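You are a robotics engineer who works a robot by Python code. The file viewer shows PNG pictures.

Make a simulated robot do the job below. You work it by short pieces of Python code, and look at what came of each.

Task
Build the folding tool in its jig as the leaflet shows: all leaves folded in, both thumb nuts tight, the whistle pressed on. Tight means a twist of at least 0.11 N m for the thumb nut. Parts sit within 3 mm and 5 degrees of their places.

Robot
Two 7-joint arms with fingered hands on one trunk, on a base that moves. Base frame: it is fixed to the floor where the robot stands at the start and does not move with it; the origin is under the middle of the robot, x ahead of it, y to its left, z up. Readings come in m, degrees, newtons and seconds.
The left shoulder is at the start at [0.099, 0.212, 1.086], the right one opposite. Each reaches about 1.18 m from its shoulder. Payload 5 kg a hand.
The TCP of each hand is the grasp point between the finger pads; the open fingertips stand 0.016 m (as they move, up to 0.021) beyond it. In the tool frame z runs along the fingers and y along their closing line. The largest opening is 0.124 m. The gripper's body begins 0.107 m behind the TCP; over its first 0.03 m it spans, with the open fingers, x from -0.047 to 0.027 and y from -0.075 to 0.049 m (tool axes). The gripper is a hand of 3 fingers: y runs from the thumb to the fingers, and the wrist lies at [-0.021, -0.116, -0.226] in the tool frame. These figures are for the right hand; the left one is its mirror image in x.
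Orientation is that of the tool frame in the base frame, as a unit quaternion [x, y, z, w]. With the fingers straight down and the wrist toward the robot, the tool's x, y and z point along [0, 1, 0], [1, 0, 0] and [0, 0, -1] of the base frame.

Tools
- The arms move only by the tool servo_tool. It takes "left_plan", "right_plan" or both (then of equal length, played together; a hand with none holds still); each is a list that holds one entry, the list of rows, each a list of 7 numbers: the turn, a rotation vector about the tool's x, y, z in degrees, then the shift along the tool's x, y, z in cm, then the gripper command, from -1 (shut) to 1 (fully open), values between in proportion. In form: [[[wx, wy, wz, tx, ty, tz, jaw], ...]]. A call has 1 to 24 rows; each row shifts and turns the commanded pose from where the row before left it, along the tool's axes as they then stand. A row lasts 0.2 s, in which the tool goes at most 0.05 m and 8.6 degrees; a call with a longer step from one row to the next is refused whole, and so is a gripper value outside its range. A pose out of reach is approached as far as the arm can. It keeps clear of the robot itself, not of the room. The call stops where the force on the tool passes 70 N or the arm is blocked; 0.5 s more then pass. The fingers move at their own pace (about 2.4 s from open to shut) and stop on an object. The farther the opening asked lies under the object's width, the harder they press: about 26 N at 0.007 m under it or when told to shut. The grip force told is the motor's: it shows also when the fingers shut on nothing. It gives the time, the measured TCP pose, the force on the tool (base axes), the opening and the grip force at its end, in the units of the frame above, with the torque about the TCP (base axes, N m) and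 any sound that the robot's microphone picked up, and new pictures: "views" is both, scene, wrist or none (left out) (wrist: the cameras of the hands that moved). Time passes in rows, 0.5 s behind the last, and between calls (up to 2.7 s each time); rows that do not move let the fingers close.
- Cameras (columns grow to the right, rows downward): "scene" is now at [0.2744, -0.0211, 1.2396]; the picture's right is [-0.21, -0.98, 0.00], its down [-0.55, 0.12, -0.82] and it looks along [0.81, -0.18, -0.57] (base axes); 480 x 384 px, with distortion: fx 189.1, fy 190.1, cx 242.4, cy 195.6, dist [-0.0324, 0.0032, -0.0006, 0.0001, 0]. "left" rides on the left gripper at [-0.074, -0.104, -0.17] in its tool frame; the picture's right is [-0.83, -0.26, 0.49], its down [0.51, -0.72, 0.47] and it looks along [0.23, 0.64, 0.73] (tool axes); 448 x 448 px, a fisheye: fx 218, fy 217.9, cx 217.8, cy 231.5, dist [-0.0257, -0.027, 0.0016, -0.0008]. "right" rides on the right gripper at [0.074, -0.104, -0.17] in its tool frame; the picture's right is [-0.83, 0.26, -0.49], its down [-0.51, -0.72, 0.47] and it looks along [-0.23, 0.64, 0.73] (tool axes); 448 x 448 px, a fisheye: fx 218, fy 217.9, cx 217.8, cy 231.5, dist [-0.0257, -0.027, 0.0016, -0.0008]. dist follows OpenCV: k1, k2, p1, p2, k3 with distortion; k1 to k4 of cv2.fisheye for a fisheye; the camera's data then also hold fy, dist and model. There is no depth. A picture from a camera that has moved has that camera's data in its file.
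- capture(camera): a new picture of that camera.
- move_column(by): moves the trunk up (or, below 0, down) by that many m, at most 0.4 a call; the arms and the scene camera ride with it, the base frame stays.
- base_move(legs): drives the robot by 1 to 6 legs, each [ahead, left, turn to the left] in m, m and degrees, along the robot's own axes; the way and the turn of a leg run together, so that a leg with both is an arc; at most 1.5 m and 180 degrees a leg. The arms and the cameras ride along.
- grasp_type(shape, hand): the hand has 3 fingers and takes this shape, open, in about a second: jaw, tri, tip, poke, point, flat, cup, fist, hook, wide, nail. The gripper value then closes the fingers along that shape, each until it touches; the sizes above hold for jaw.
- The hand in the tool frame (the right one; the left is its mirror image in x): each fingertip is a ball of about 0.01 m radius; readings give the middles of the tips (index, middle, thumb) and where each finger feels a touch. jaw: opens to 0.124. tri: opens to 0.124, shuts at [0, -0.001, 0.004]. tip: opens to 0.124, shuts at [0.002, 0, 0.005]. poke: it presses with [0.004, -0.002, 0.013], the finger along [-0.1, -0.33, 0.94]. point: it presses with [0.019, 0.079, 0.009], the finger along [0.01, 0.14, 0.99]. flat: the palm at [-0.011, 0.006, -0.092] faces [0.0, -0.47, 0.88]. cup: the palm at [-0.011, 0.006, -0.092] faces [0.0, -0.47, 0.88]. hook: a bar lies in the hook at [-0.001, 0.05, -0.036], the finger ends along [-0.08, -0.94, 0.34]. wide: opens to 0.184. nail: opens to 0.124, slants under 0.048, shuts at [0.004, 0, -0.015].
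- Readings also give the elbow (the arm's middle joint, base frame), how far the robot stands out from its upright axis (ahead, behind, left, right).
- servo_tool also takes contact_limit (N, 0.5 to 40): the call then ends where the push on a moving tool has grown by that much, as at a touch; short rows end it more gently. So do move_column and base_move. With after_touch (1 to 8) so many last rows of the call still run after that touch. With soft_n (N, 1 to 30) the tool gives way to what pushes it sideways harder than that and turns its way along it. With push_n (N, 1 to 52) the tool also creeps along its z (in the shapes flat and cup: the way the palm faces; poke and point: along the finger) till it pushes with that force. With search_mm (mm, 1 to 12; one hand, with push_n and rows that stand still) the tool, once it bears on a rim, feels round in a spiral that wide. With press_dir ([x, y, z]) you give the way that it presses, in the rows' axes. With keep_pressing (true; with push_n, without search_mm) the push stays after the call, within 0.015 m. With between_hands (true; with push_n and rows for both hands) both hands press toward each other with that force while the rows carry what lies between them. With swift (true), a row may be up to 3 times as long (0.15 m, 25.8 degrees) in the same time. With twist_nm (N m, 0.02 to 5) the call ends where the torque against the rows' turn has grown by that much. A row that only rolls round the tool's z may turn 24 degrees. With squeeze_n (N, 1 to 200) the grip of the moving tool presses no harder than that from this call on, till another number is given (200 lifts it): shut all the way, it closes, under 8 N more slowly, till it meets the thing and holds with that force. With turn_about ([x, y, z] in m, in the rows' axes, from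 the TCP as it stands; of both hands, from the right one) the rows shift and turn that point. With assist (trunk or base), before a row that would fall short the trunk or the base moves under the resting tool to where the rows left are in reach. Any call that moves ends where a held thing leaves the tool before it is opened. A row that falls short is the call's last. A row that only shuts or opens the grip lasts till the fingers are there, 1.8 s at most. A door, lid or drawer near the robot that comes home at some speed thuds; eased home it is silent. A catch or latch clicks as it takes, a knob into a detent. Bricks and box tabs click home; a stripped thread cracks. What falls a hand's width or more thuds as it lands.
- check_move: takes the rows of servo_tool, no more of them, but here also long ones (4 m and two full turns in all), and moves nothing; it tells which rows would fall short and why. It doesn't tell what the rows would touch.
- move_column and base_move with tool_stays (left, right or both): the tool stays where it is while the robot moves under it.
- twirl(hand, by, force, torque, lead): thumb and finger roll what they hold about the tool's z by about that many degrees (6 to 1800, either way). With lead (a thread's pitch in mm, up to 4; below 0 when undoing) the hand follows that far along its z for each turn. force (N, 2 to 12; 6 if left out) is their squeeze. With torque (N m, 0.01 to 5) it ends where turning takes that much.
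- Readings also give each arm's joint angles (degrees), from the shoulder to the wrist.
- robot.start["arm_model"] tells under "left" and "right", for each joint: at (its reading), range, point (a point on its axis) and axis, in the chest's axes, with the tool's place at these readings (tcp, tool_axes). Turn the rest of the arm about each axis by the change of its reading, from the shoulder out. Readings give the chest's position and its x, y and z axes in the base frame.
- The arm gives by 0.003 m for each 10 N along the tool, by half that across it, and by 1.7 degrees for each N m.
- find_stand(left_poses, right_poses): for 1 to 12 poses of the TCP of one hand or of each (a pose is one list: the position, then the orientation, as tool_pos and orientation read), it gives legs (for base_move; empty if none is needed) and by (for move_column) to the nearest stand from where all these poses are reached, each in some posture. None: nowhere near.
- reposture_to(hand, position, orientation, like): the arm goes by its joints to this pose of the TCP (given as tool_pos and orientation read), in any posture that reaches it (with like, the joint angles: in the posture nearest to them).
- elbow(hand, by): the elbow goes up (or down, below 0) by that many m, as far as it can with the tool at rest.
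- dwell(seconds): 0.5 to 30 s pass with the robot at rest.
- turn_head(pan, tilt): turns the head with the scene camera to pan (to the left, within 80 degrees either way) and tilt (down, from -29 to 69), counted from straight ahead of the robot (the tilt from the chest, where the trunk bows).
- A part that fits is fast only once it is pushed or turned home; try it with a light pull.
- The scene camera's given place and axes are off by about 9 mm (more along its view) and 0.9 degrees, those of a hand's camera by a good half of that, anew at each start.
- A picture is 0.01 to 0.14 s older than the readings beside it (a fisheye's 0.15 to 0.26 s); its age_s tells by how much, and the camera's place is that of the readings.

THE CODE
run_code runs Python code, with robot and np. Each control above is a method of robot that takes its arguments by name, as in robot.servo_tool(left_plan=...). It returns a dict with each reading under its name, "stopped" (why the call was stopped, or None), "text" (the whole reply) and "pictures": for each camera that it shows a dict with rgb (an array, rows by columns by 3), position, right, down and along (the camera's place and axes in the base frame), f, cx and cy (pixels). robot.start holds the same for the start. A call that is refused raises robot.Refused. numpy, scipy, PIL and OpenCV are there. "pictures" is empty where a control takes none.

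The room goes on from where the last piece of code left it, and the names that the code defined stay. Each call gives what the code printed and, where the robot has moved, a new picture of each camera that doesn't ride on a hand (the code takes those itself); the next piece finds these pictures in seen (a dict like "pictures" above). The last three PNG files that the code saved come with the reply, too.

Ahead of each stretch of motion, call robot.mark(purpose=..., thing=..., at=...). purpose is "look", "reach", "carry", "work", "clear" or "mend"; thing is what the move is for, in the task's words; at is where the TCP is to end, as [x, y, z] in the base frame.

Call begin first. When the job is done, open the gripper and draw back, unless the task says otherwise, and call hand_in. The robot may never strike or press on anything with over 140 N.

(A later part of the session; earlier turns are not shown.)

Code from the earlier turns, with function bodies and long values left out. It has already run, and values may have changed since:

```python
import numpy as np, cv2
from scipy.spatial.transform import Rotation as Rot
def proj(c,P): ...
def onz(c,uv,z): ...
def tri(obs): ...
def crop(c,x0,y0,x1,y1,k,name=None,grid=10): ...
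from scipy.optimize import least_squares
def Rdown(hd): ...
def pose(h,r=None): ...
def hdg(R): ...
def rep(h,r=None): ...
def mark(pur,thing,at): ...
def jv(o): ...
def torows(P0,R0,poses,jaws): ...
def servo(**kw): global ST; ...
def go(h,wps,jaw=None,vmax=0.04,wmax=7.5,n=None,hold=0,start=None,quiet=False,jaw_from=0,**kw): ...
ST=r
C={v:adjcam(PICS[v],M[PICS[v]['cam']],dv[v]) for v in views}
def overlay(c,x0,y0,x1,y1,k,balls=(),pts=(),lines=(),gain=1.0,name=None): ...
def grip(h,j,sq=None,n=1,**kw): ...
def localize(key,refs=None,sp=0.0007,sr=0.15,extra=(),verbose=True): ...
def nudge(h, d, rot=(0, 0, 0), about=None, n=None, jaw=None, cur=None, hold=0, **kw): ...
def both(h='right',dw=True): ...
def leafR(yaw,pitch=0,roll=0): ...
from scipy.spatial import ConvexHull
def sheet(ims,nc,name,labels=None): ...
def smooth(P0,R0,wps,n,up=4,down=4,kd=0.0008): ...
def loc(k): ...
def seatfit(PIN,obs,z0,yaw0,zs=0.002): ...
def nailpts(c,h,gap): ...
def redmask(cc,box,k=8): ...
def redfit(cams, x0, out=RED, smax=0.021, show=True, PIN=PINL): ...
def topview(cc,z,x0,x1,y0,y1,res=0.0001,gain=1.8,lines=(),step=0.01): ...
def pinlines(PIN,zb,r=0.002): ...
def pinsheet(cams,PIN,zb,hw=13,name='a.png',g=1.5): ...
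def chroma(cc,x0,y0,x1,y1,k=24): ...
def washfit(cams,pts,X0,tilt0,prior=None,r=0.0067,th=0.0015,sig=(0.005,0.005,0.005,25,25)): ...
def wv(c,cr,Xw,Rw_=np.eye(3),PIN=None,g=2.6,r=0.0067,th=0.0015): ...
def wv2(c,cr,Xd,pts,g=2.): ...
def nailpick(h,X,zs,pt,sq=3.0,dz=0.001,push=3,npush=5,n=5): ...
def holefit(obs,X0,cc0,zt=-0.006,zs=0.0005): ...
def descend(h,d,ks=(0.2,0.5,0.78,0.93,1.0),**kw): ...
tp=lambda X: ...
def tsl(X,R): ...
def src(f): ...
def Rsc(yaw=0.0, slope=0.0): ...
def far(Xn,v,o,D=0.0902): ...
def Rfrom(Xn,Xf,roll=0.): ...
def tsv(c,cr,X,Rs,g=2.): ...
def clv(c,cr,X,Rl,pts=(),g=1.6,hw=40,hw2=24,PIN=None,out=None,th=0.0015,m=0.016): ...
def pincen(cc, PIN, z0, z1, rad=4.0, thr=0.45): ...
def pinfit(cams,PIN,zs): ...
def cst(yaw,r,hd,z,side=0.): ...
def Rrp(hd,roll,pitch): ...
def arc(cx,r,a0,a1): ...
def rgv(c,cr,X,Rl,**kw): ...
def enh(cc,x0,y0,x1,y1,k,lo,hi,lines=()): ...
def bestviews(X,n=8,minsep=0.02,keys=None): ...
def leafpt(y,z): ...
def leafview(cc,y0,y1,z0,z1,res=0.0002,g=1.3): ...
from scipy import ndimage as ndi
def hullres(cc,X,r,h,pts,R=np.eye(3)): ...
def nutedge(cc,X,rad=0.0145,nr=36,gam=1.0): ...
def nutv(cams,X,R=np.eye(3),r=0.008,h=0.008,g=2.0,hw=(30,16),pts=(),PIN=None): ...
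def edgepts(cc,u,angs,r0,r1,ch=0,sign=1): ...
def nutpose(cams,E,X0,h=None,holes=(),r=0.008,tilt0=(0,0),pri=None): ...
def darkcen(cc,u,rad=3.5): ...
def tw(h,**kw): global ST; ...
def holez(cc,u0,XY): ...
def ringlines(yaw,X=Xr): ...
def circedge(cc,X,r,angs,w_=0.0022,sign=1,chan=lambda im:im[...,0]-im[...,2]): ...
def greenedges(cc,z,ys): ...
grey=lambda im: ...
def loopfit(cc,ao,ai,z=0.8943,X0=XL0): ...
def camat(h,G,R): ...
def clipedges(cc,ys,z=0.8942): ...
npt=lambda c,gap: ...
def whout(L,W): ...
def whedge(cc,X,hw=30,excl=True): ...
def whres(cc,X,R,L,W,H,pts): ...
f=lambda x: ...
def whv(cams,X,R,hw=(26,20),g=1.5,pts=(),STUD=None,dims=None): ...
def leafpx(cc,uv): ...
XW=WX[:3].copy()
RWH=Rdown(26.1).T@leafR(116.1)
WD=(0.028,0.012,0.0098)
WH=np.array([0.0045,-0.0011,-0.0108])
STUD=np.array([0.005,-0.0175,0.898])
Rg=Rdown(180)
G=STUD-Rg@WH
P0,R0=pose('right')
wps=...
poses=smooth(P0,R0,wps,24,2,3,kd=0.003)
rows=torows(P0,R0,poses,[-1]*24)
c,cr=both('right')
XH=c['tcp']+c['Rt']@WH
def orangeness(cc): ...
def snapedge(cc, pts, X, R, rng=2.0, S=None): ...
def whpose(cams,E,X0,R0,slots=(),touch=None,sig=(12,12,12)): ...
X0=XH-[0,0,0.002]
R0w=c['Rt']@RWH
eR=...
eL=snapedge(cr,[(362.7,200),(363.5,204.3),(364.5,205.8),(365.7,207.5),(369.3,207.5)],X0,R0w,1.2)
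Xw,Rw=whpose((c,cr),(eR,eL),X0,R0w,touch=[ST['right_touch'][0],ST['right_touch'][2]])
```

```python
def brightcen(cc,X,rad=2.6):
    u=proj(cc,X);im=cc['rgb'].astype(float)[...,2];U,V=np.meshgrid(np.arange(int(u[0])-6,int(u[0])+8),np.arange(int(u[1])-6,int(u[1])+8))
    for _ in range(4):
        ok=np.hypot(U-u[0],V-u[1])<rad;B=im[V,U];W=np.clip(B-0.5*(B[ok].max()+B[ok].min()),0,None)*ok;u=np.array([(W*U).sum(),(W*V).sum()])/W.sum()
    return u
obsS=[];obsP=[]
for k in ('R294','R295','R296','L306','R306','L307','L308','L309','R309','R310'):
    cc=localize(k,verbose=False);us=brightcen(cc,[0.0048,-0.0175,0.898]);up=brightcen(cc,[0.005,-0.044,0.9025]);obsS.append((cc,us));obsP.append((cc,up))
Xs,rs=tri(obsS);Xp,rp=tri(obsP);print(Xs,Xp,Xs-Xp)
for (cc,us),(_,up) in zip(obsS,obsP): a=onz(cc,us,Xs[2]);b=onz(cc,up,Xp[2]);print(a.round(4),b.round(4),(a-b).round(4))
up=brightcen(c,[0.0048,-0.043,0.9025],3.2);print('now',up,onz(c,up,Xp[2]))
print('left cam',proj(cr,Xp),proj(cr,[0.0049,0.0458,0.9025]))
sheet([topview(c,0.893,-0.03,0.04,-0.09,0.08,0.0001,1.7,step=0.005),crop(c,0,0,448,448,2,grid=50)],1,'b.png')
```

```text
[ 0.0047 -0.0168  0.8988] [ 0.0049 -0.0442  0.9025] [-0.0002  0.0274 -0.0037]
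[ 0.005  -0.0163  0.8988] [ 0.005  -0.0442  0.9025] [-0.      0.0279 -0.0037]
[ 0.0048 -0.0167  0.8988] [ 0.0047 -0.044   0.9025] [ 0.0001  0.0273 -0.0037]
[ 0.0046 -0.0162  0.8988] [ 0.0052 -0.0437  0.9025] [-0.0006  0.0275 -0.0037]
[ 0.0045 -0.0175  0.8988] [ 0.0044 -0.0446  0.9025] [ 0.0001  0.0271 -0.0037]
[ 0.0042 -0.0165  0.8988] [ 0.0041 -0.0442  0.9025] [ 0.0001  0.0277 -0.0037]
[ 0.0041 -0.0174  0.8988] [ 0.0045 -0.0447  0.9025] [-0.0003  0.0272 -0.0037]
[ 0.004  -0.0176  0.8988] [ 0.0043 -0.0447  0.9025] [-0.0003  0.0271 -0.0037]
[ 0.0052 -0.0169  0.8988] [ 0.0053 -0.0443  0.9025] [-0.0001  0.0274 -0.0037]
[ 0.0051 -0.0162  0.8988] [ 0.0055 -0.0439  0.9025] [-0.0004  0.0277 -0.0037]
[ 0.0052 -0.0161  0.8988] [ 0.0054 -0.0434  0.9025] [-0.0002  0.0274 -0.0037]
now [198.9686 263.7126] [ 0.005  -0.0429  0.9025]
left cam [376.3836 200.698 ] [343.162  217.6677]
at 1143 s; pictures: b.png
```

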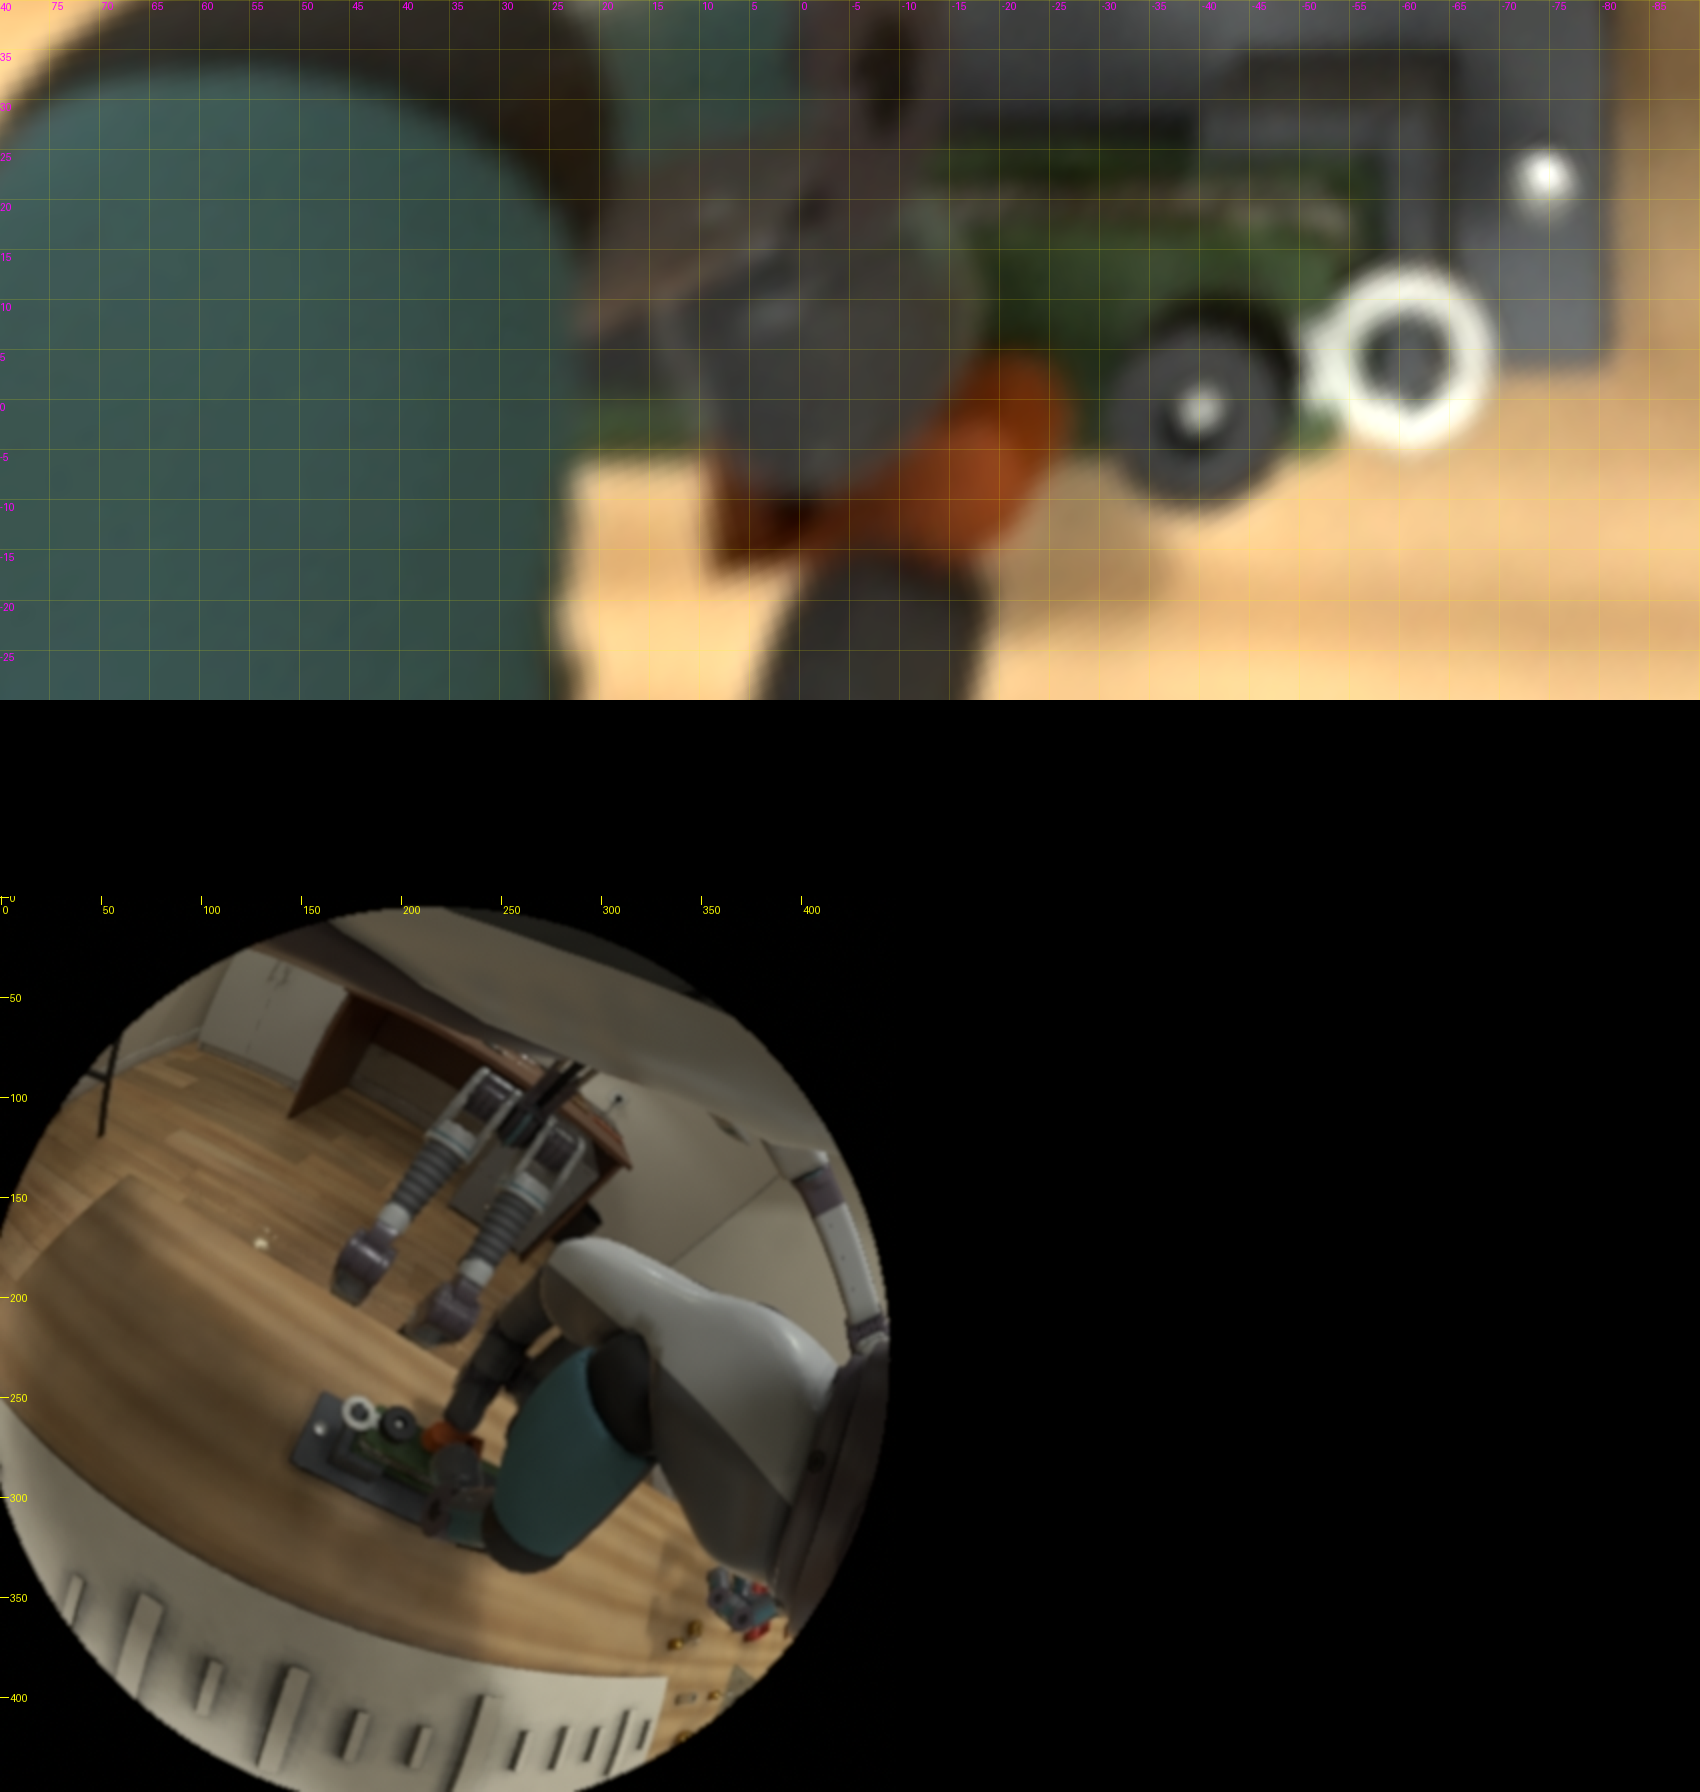

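```python
WH=(Xw-c['tcp'])@c['Rt'];RWH=c['Rt'].T@Rw
P0,R0=pose('right');ab=P0+R0@WH
mark('carry','whistle',P0+[-0.0015,0.003,-0.013])
r=nudge('right',[-0.0014,0.0029,-0.0056],rot=(0,0,-5.5),about=ab,n=3)
c,cr=both('right')
def pinnow(c):
    X=onz(c,brightcen(c,[0.005,-0.0432,0.9025],3.2),0.9025);return X,X+[-0.0002,0.0274,-0.0037]
Xp_,STUD=pinnow(c);XH=c['tcp']+c['Rt']@WH;print('stud',STUD,'wh',XH)
whv((c,cr),XH,c['Rt']@RWH,hw=(28,16),STUD=STUD,g=1.8)
```

```text
right t 1143.7 P [ 0.0038 -0.0104  0.8978] hd 174.4 z [-0.     0.003 -1.   ] F [-0.1 -0.  -0.1] M [0.05  0.009 0.01 ] open 0.006 g 5.0 q [106.9, 23.4, -86.5, 84.1, 114.4, -102.5, -110.7] stop None
touch [[0.0049, 0.004, -0.0122], None, [0.0038, -0.0083, -0.0141]] tips [[0.0066, 0.0122, -0.014], [0.0033, -0.0158, -0.0157]] open 0.006 meanF [0.2 0.1 0.3]
R314 leaf pts 0 rms None {'jsR': [-0.0, 0.0]} d [ 0.24 -0.47 -0.17] [-0.01 -0.01  0.01] tcp [ 0.0037 -0.0106  0.8974]
L314 leaf pts 91 rms 0.09 {'jsL': [-0.2, -0.2]} d [-0.16  0.48 -0.34] [ 0.03 -0.03  0.06] tcp [-0.0013  0.2322  0.9108]
stud [ 0.005  -0.0159  0.8988] wh [ 0.005  -0.0158  0.907 ]
at 1144 s; pictures: scene, a.png
```

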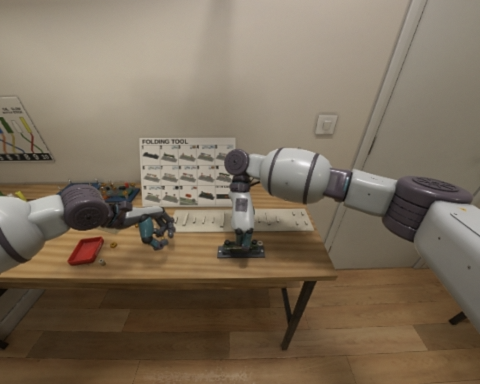

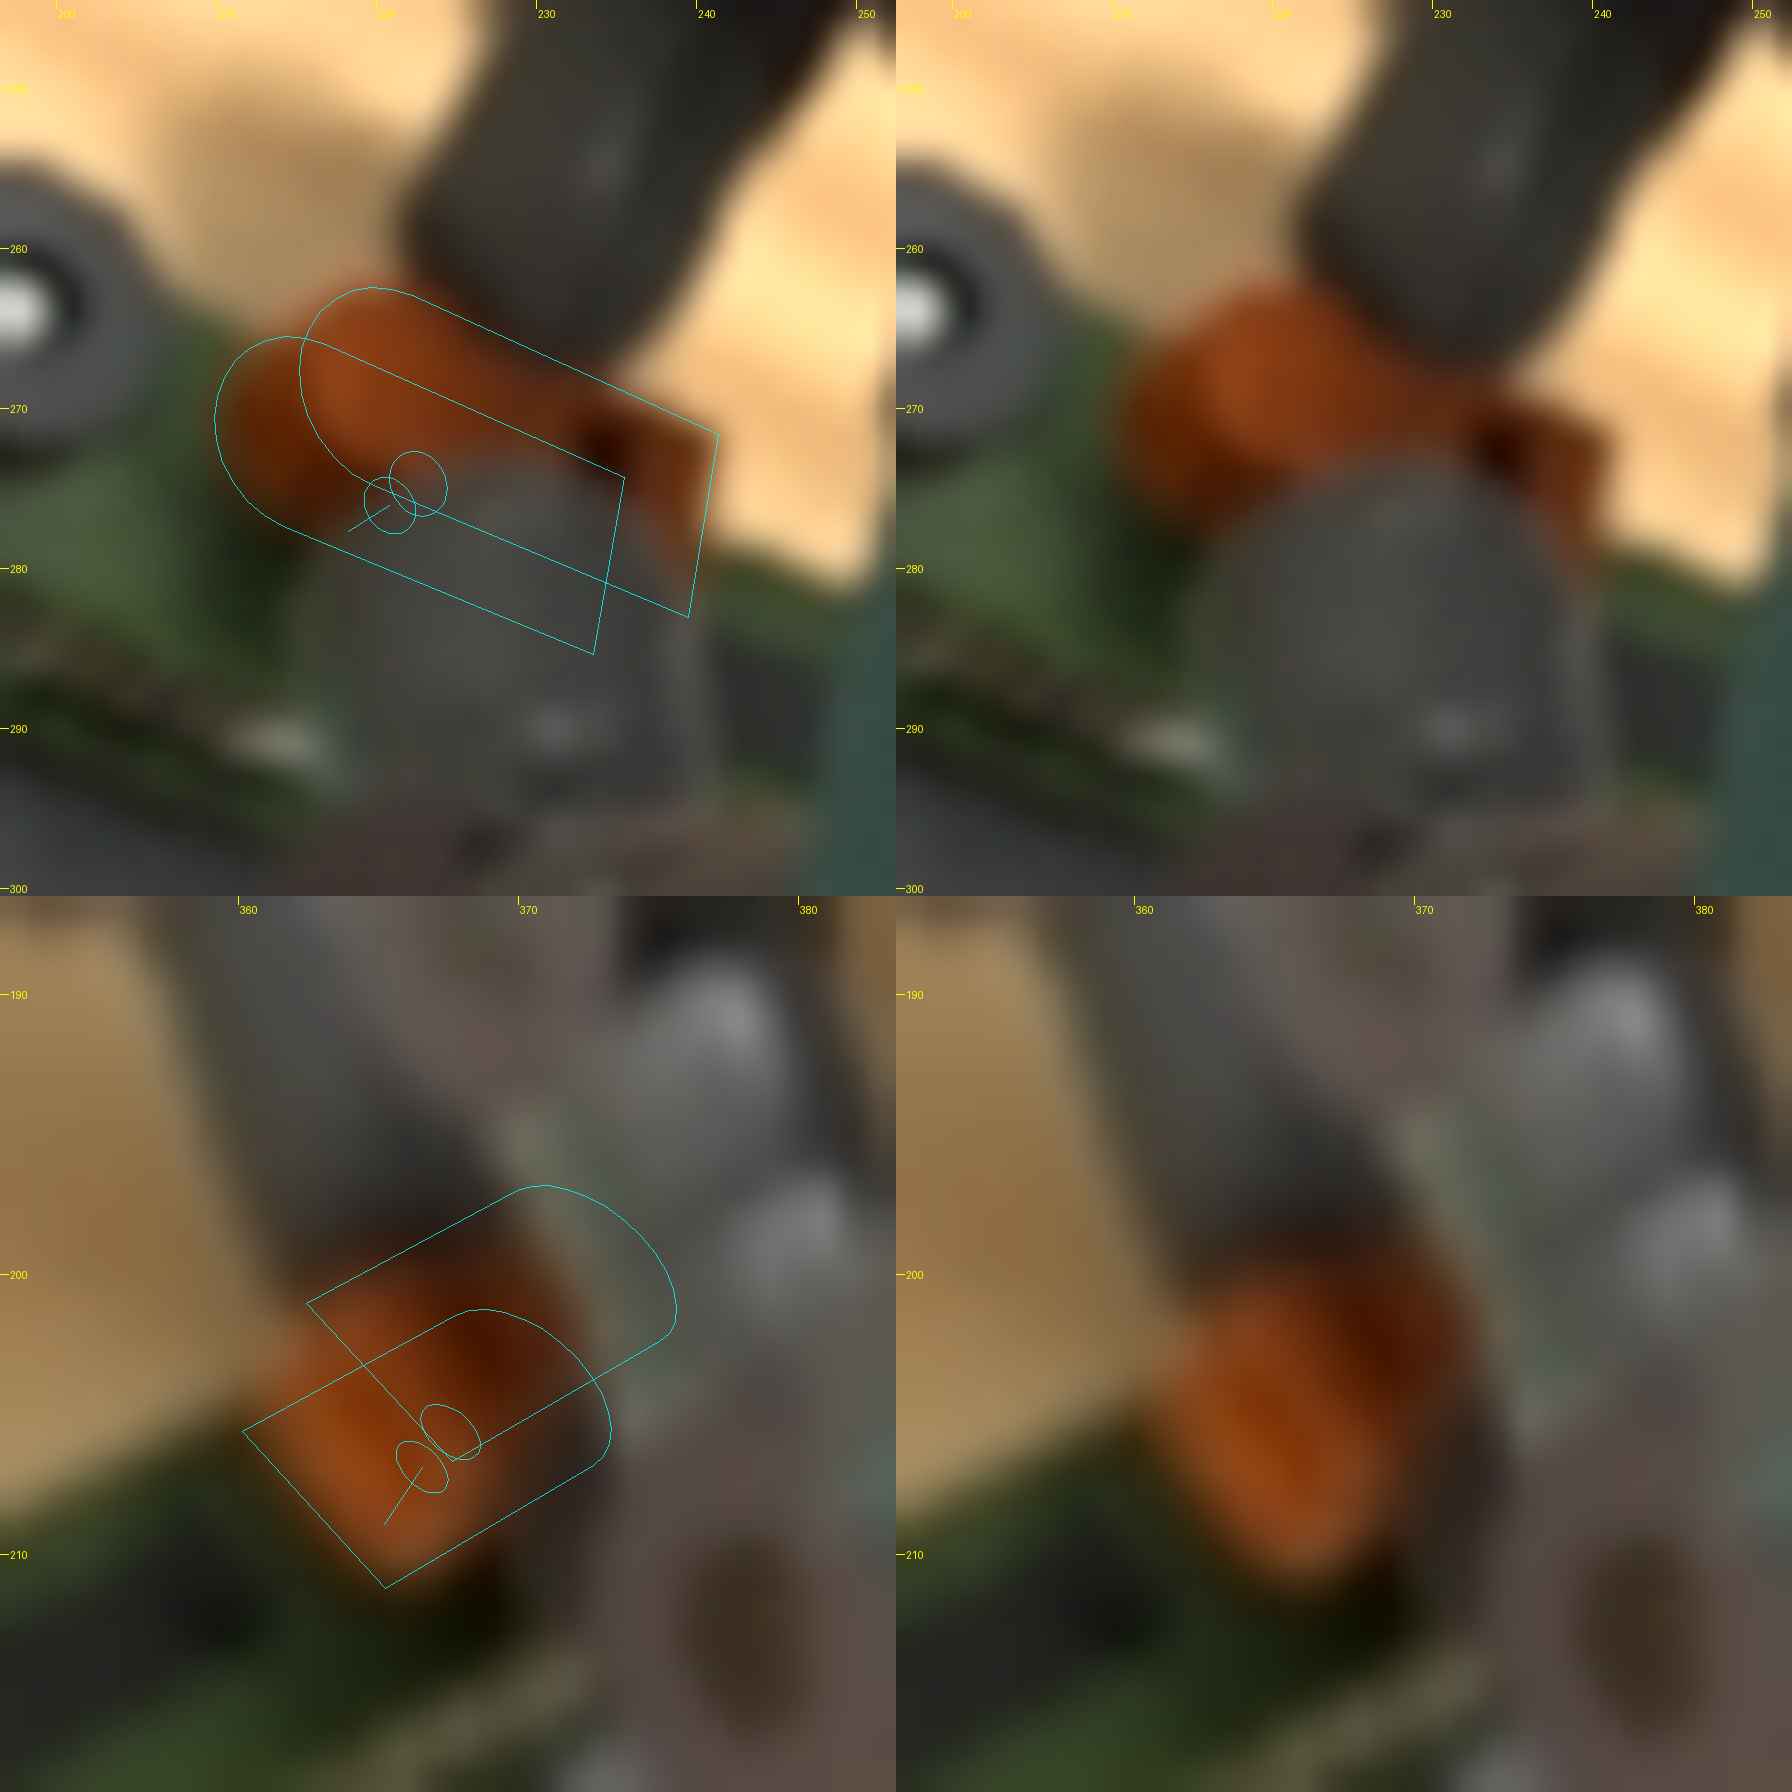

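```python
r=nudge('right',[0.0001,0,-0.0085],n=9,contact_limit=2.0)
print([l for l in r['text'].split('\n') if 'sound' in l or 'heard' in l])
c,cr=both('right');Xp_,STUD=pinnow(c);XH=c['tcp']+c['Rt']@WH;print('stud',STUD,'wh',XH)
whv((c,cr),XH,c['Rt']@RWH,hw=(28,16),STUD=STUD,g=1.8)
```

```text
right t 1146.7 P [ 0.0029 -0.0098  0.8893] hd 174.5 z [-0.     0.003 -1.   ] F [ 0.2 -0.5  1.4] M [-0.022  0.002 -0.01 ] open 0.006 g 5.0 q [106.3, 23.2, -86.6, 83.9, 113.8, -102.3, -111.0] stop stopped in row 9 (right hand): the force on the tool changed by as much as was asked; the commanded pose now lies on the row's line, as far along as the tool got
[]
touch [[0.0052, 0.0039, -0.0128], None, [0.0038, -0.0086, -0.0147]] tips [[0.0066, 0.0122, -0.014], [0.0033, -0.0158, -0.0157]] open 0.006 meanF [ 0.6 -1.1  1.3]
R315 leaf pts 0 rms None {'jsR': [-0.0, 0.1]} d [ 0.68  0.04 -0.28] [ 0.01 -0.02  0.03] tcp [ 0.0033 -0.0103  0.8894]
L315 leaf pts 91 rms 0.09 {'jsL': [-0.2, -0.1]} d [-0.15  0.54 -0.35] [ 0.03 -0.03  0.06] tcp [-0.0014  0.2321  0.9108]
stud [ 0.0047 -0.0159  0.8988] wh [ 0.0046 -0.0155  0.899 ]
at 1147 s; pictures: scene, a.png
```

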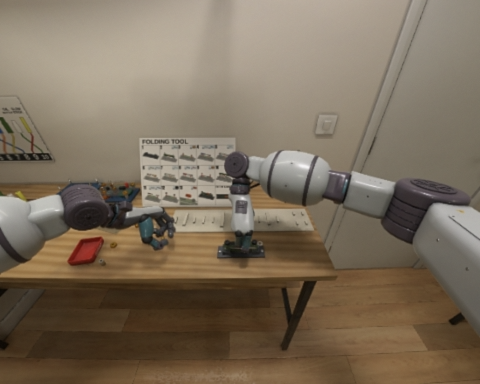

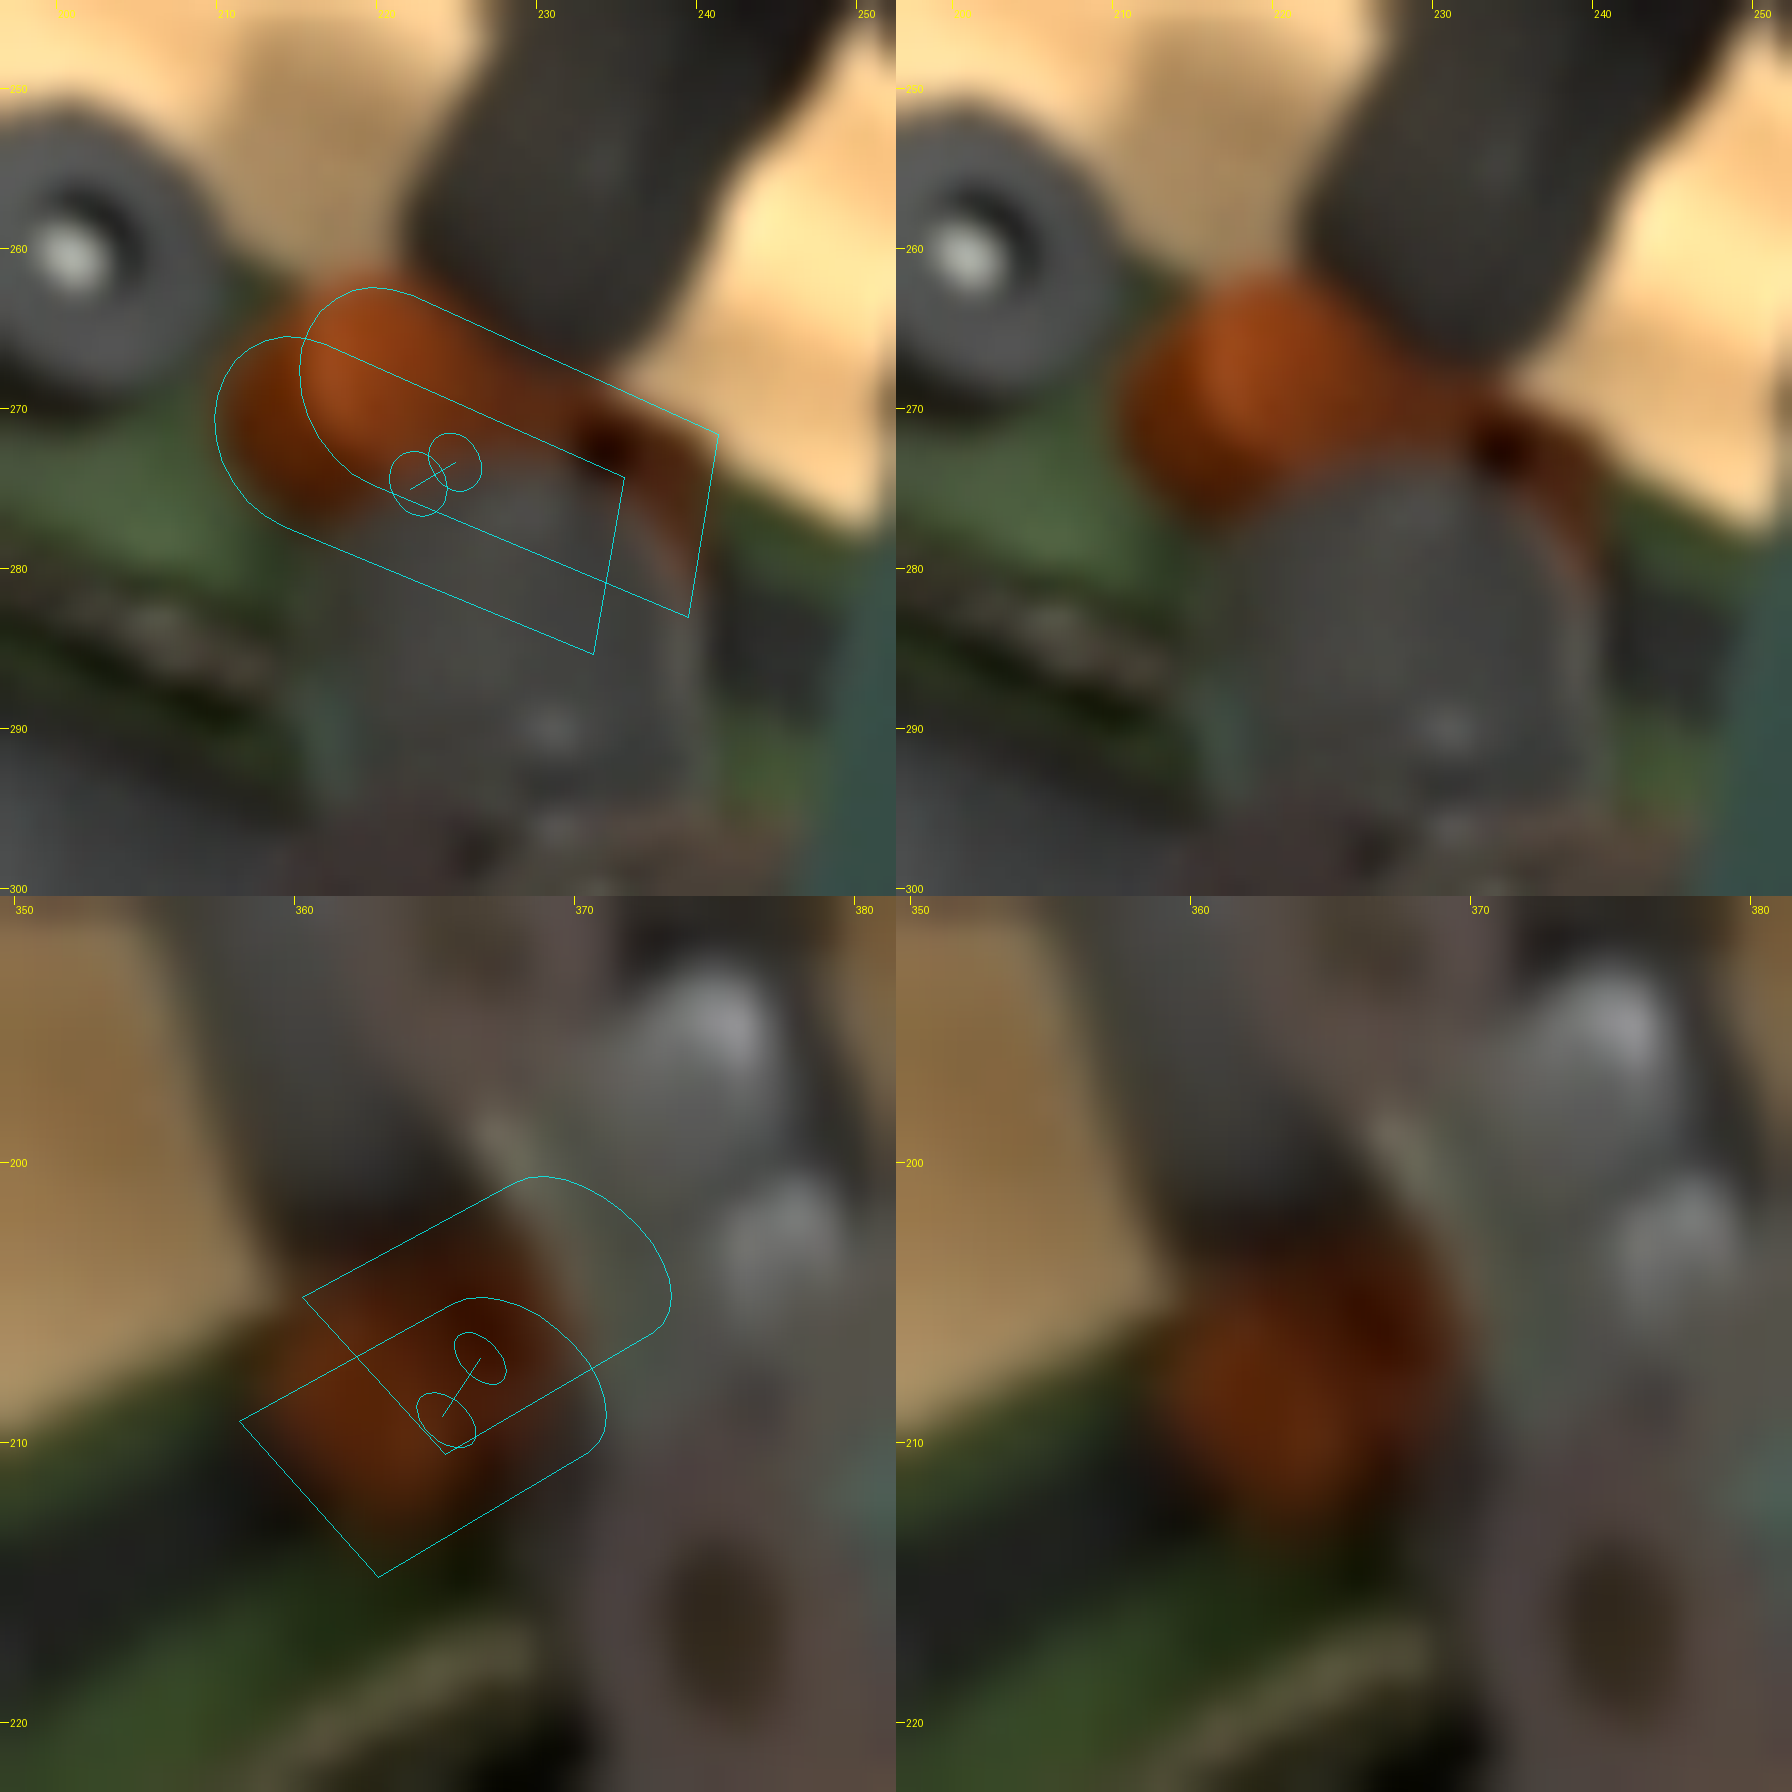

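```python
X0=XH+[0,0,0.0004];R0w=c['Rt']@RWH
eR=snapedge(c,[(219,261.5),(217,262.2),(213.5,264.2),(211,266.5),(209.8,269),(209.8,271),(210.3,273.2),(212,275.6),(214,277.2),(236,269.0),(238,270.0),(240,271.2),(241.2,273)],X0,R0w,1.3)
eL=snapedge(cr,[(359.8,205.6),(358.6,208),(360.3,210.5),(362.3,212.6)],X0,R0w,1.0)
Xw,Rw=whpose((c,cr),(eR,eL),X0,R0w,touch=[ST['right_touch'][0],ST['right_touch'][2]],sig=(3,3,10))
sheet([topview(c,0.9043,-0.012,0.022,-0.07,0.02,0.00006,2.2,step=0.005,lines=[np.array([0.0047,-0.0159,0.9043])+whout(0.028,0.012)@leafR(-90).T]),topview(c,0.893,-0.012,0.022,-0.07,0.02,0.00006,2.2,step=0.005)],1,'b.png')
```

```text
wh [  4.9 -15.5 899.7] ypr [-97.    2.2  -2.8] sd [0.3 0.3 0.4 2.9 2.5 1.7] rms 0.94 tool [  5.   -2.1 -10.4] socket [  4.7 -15.3 894.8]
at 1147 s; pictures: b.png
```

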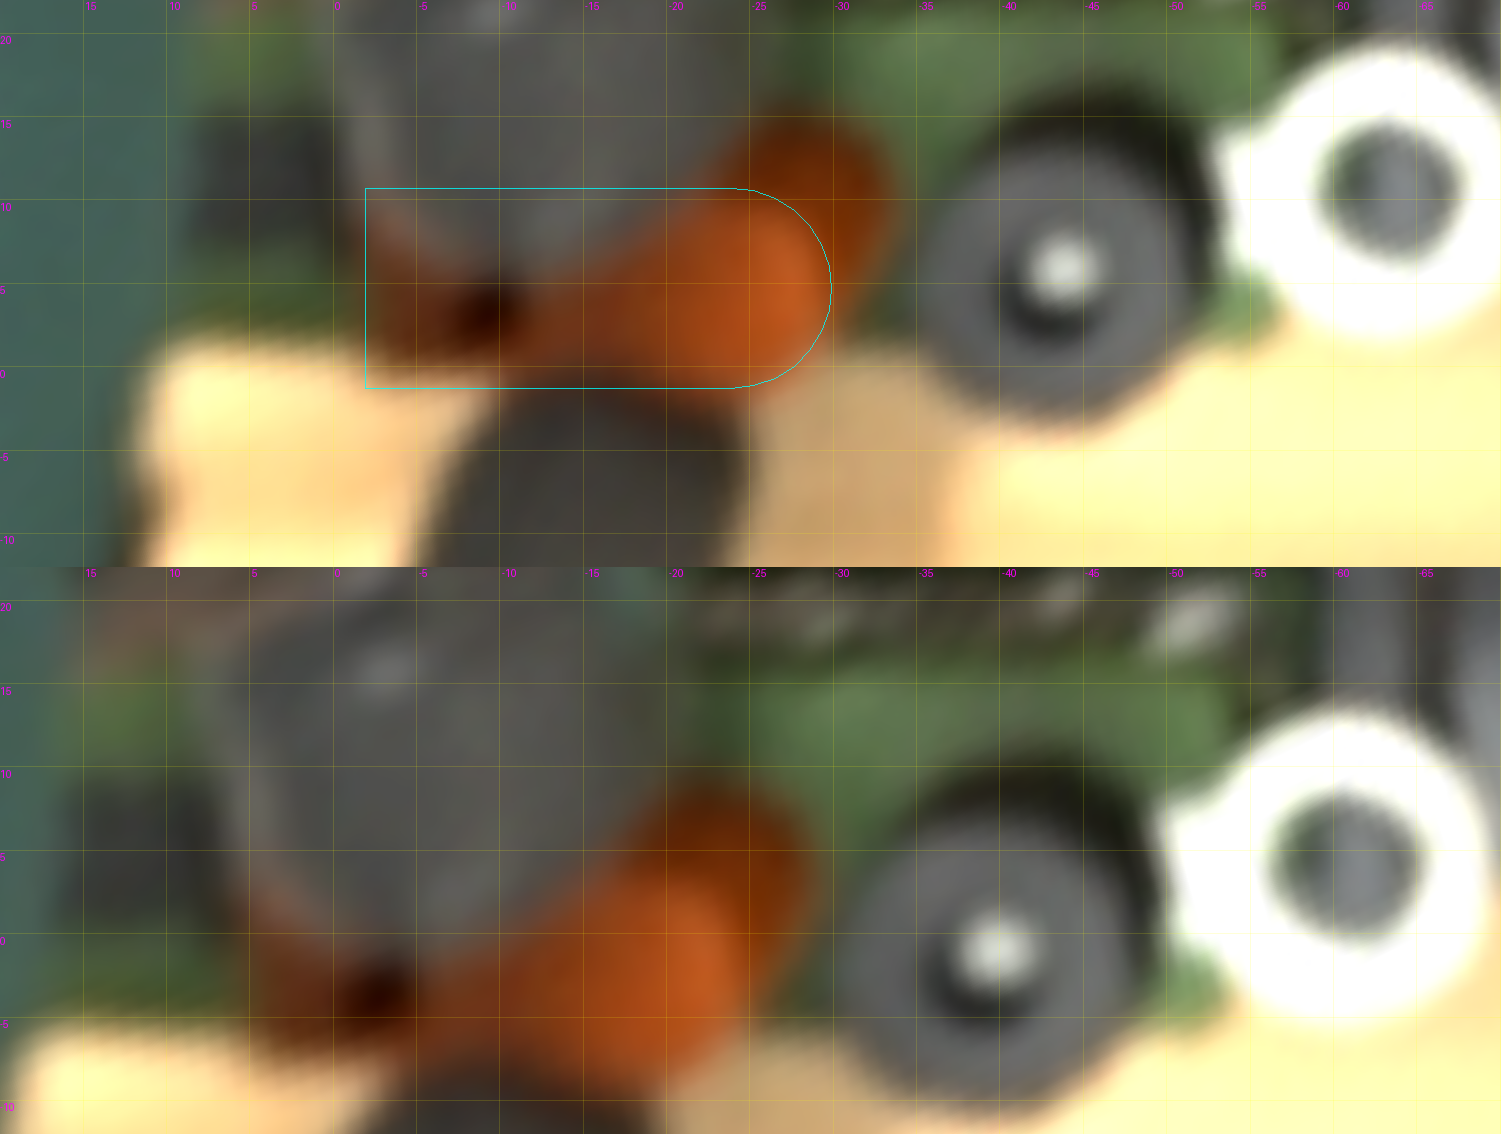

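```python
def halfedge(cc,A,B,ch=2):
    t=np.linspace(0,1,81);Q=A+np.outer(t,B-A);q=proj(cc,Q);v=ndi.map_coordinates(cc['rgb'][...,ch].astype(float),[q[:,1],q[:,0]],order=3);g=np.gradient(v);i=np.argmax(g)
    w_=np.clip(g-0.5*g[i],0,None);w_[:max(0,i-18)]=0;w_[i+18:]=0;return A+(B-A)*(w_@t)/w_.sum(),g[i]
def topfit(cc,X,R,show=True):
    T=X+R@[0,0,WD[2]/2];o=[]
    # far long edge (tool +y side), square end, and the round end
    s=np.sign((cc['Rt'][:,1])@R[:,1])
    for a in (-0.0125,-0.011,-0.0095,-0.008):
        p,g=halfedge(cc,T+R@[a,s*0.0035,0],T+R@[a,s*0.009,0]);o.append(('e',p,g))
    for an in (75,62,50,38):
        d=np.array([np.cos(np.radians(an)),s*np.sin(np.radians(an)),0]);p,g=halfedge(cc,T+R@([0.008,0,0]+0.0035*d),T+R@([0.008,0,0]+0.009*d));o.append(('r',p,g))
    if show: print([(k,((p-T)@R*1000).round(2)[:2].tolist(),round(g,1)) for k,p,g in o])
    e=np.mean([s*((p-T)@R)[1] for k,p,g in o if k=='e'])-0.006;rr_=np.mean([np.linalg.norm(((p-T)@R)[:2]-[0.008,0]) for k,p,g in o if k=='r'])-0.006
    print('edge off %.2f round off %.2f  s %d'%(e*1e3,rr_*1e3,s))
topfit(localize('R311',verbose=False),XW+[0,0,0.0002],leafR(116.1))
topfit(localize('R310',verbose=False),XW+[0,0,0.0002],leafR(116.1))
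c314=localize('R314',verbose=False);topfit(c314,c314['tcp']+c314['Rt']@WH,leafR(-90))
topfit(c,np.array([0.0047,-0.0157,0.8995]),leafR(-90))
sheet([overlay(cc,205,255,248,288,20,gain=1.6) for cc in (C['R311'],C['R312'],C['R314'],C['R315'])],2,'a.png')
```

```text
[('e', [-12.5, -5.23], np.float64(0.3)), ('e', [-11.0, -5.56], np.float64(0.4)), ('e', [-9.5, -5.68], np.float64(0.4)), ('e', [-8.0, -4.36], np.float64(0.4)), ('r', [9.48, -5.51], np.float64(0.8)), ('r', [10.81, -5.29], np.float64(1.2)), ('r', [11.71, -4.42], np.float64(1.5)), ('r', [12.61, -3.6], np.float64(1.7))]
edge off -0.79 round off -0.17  s -1
[('e', [-12.5, -6.2], np.float64(0.4)), ('e', [-11.0, -5.29], np.float64(0.5)), ('e', [-9.5, -5.03], np.float64(0.5)), ('e', [-8.0, -5.27], np.float64(0.6)), ('r', [9.41, -5.27], np.float64(1.3)), ('r', [10.43, -4.56], np.float64(1.5)), ('r', [11.47, -4.14], np.float64(1.7)), ('r', [12.51, -3.52], np.float64(1.9))]
edge off -0.55 round off -0.56  s -1
[('e', [-12.5, -6.0], np.float64(1.6)), ('e', [-11.0, -5.86], np.float64(1.6)), ('e', [-9.5, -6.05], np.float64(1.5)), ('e', [-8.0, -5.56], np.float64(1.4)), ('r', [9.49, -5.56], np.float64(1.0)), ('r', [10.64, -4.97], np.float64(1.1)), ('r', [11.58, -4.26], np.float64(1.2)), ('r', [12.36, -3.41], np.float64(1.2))]
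edge off -0.14 round off -0.38  s -1
[('e', [-12.5, -5.35], np.float64(1.2)), ('e', [-11.0, -5.14], np.float64(1.4)), ('e', [-9.5, -5.16], np.float64(1.4)), ('e', [-8.0, -5.09], np.float64(1.4)), ('r', [9.63, -6.1], np.float64(0.8)), ('r', [10.96, -5.57], np.float64(1.0)), ('r', [11.94, -4.7], np.float64(0.9)), ('r', [12.8, -3.75], np.float64(0.8))]
edge off -0.81 round off 0.21  s -1
at 1147 s; pictures: a.png
```

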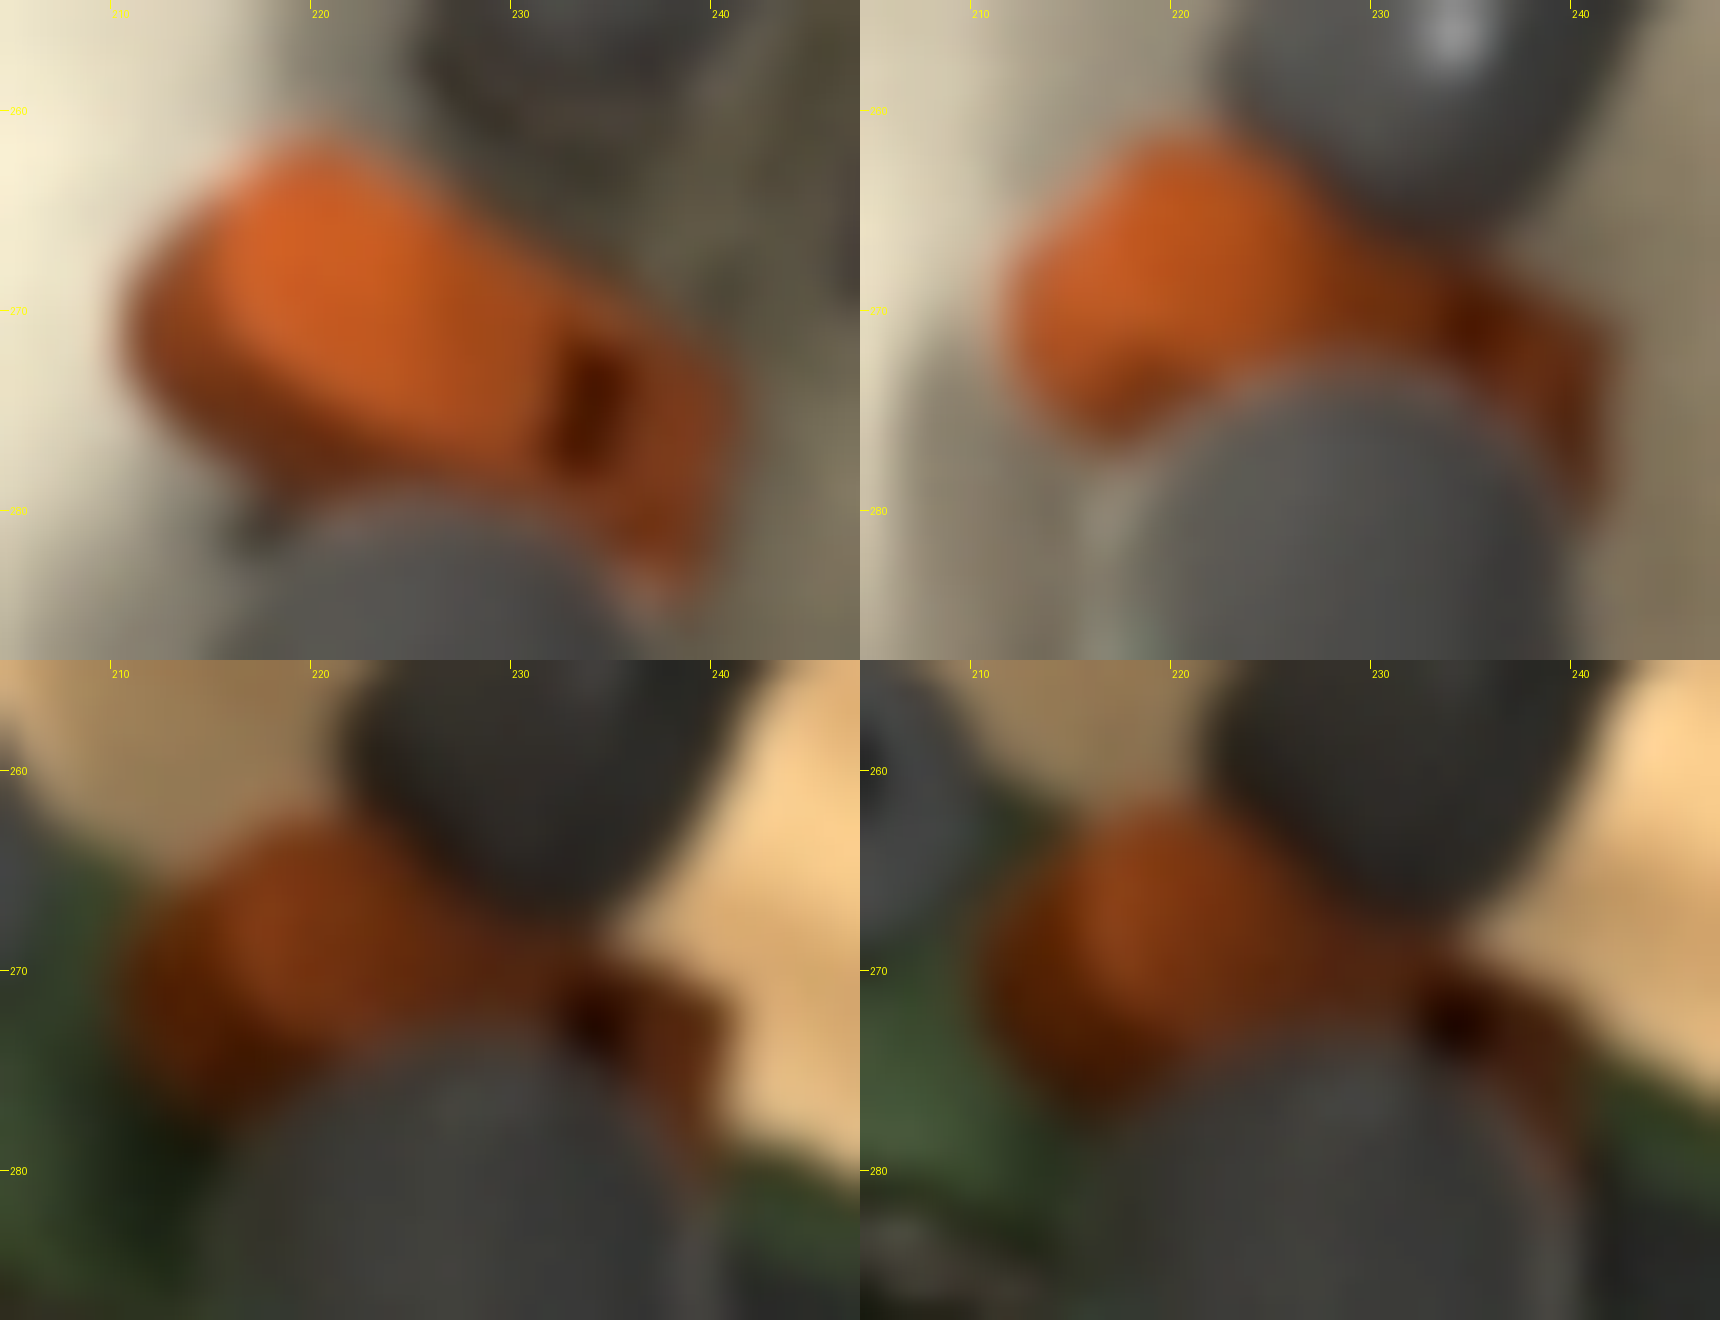

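```python
mark('work','whistle',pose('right')[0]+[0,0,0.015])
r=grip('right',jv(0.019),n=1)
P0,R0=pose('right')
r=go('right',[(P0+[0,0,0.0145],R0)],n=4)
c,cr=both('right');Xp_,STUD=pinnow(c);print(STUD)
Xs_=np.r_[STUD[:2],0.8995]
topfit(c,Xs_,leafR(-90))
whv((c,cr),Xs_,leafR(-90),hw=(26,16),g=1.8)
```

```text
right t 1148.7 P [ 0.0028 -0.0095  0.8889] hd 174.5 z [-0.     0.003 -1.   ] F [0.  0.4 0.3] M [-0.026  0.011 -0.01 ] open 0.0195 g 0.0 q [106.3, 23.2, -86.6, 83.9, 113.8, -102.2, -111.0] stop None
   tips [[0.0049, 0.0198, -0.0135], [-0.0122, -0.0042, -0.0578], [0.0033, -0.0205, -0.0161]] []
right t 1149.8 P [ 0.001  -0.0102  0.9048] hd 174.5 z [-0.     0.003 -1.   ] F [ 0.1 -0.4  1.3] M [-0.009 -0.004  0.01 ] open 0.0195 g 0.1 q [106.9, 23.4, -85.8, 84.4, 114.4, -103.1, -110.2] stop None
   err mm [-1.8 -0.7  1.4] deg [-0.  0. -0.] rows 4
touch None tips [[0.0049, 0.0198, -0.0135], [0.0033, -0.0205, -0.0161]] open 0.0195 meanF [ 0.1  0.1 -0.2]
R316 leaf pts 0 rms None {'jsR': [-0.0, 0.0]} d [ 0.52 -0.33 -0.26] [-0.   -0.02  0.02] tcp [ 0.0027 -0.0104  0.9035]
L316 leaf pts 91 rms 0.09 {'jsL': [-0.2, -0.2]} d [-0.11  0.49 -0.37] [ 0.03 -0.03  0.07] tcp [-0.0013  0.2321  0.9107]
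[ 0.0046 -0.0161  0.8988]
[('e', [-12.5, -6.52], np.float64(1.2)), ('e', [-11.0, -6.5], np.float64(1.3)), ('e', [-9.5, -6.42], np.float64(1.2)), ('e', [-8.0, -6.42], np.float64(1.2)), ('r', [9.58, -5.91], np.float64(0.8)), ('r', [11.02, -5.69], np.float64(0.7)), ('r', [12.61, -5.49], np.float64(0.7)), ('r', [13.95, -4.65], np.float64(0.6))]
edge off 0.47 round off 0.82  s -1
at 1150 s; pictures: scene, a.png
```

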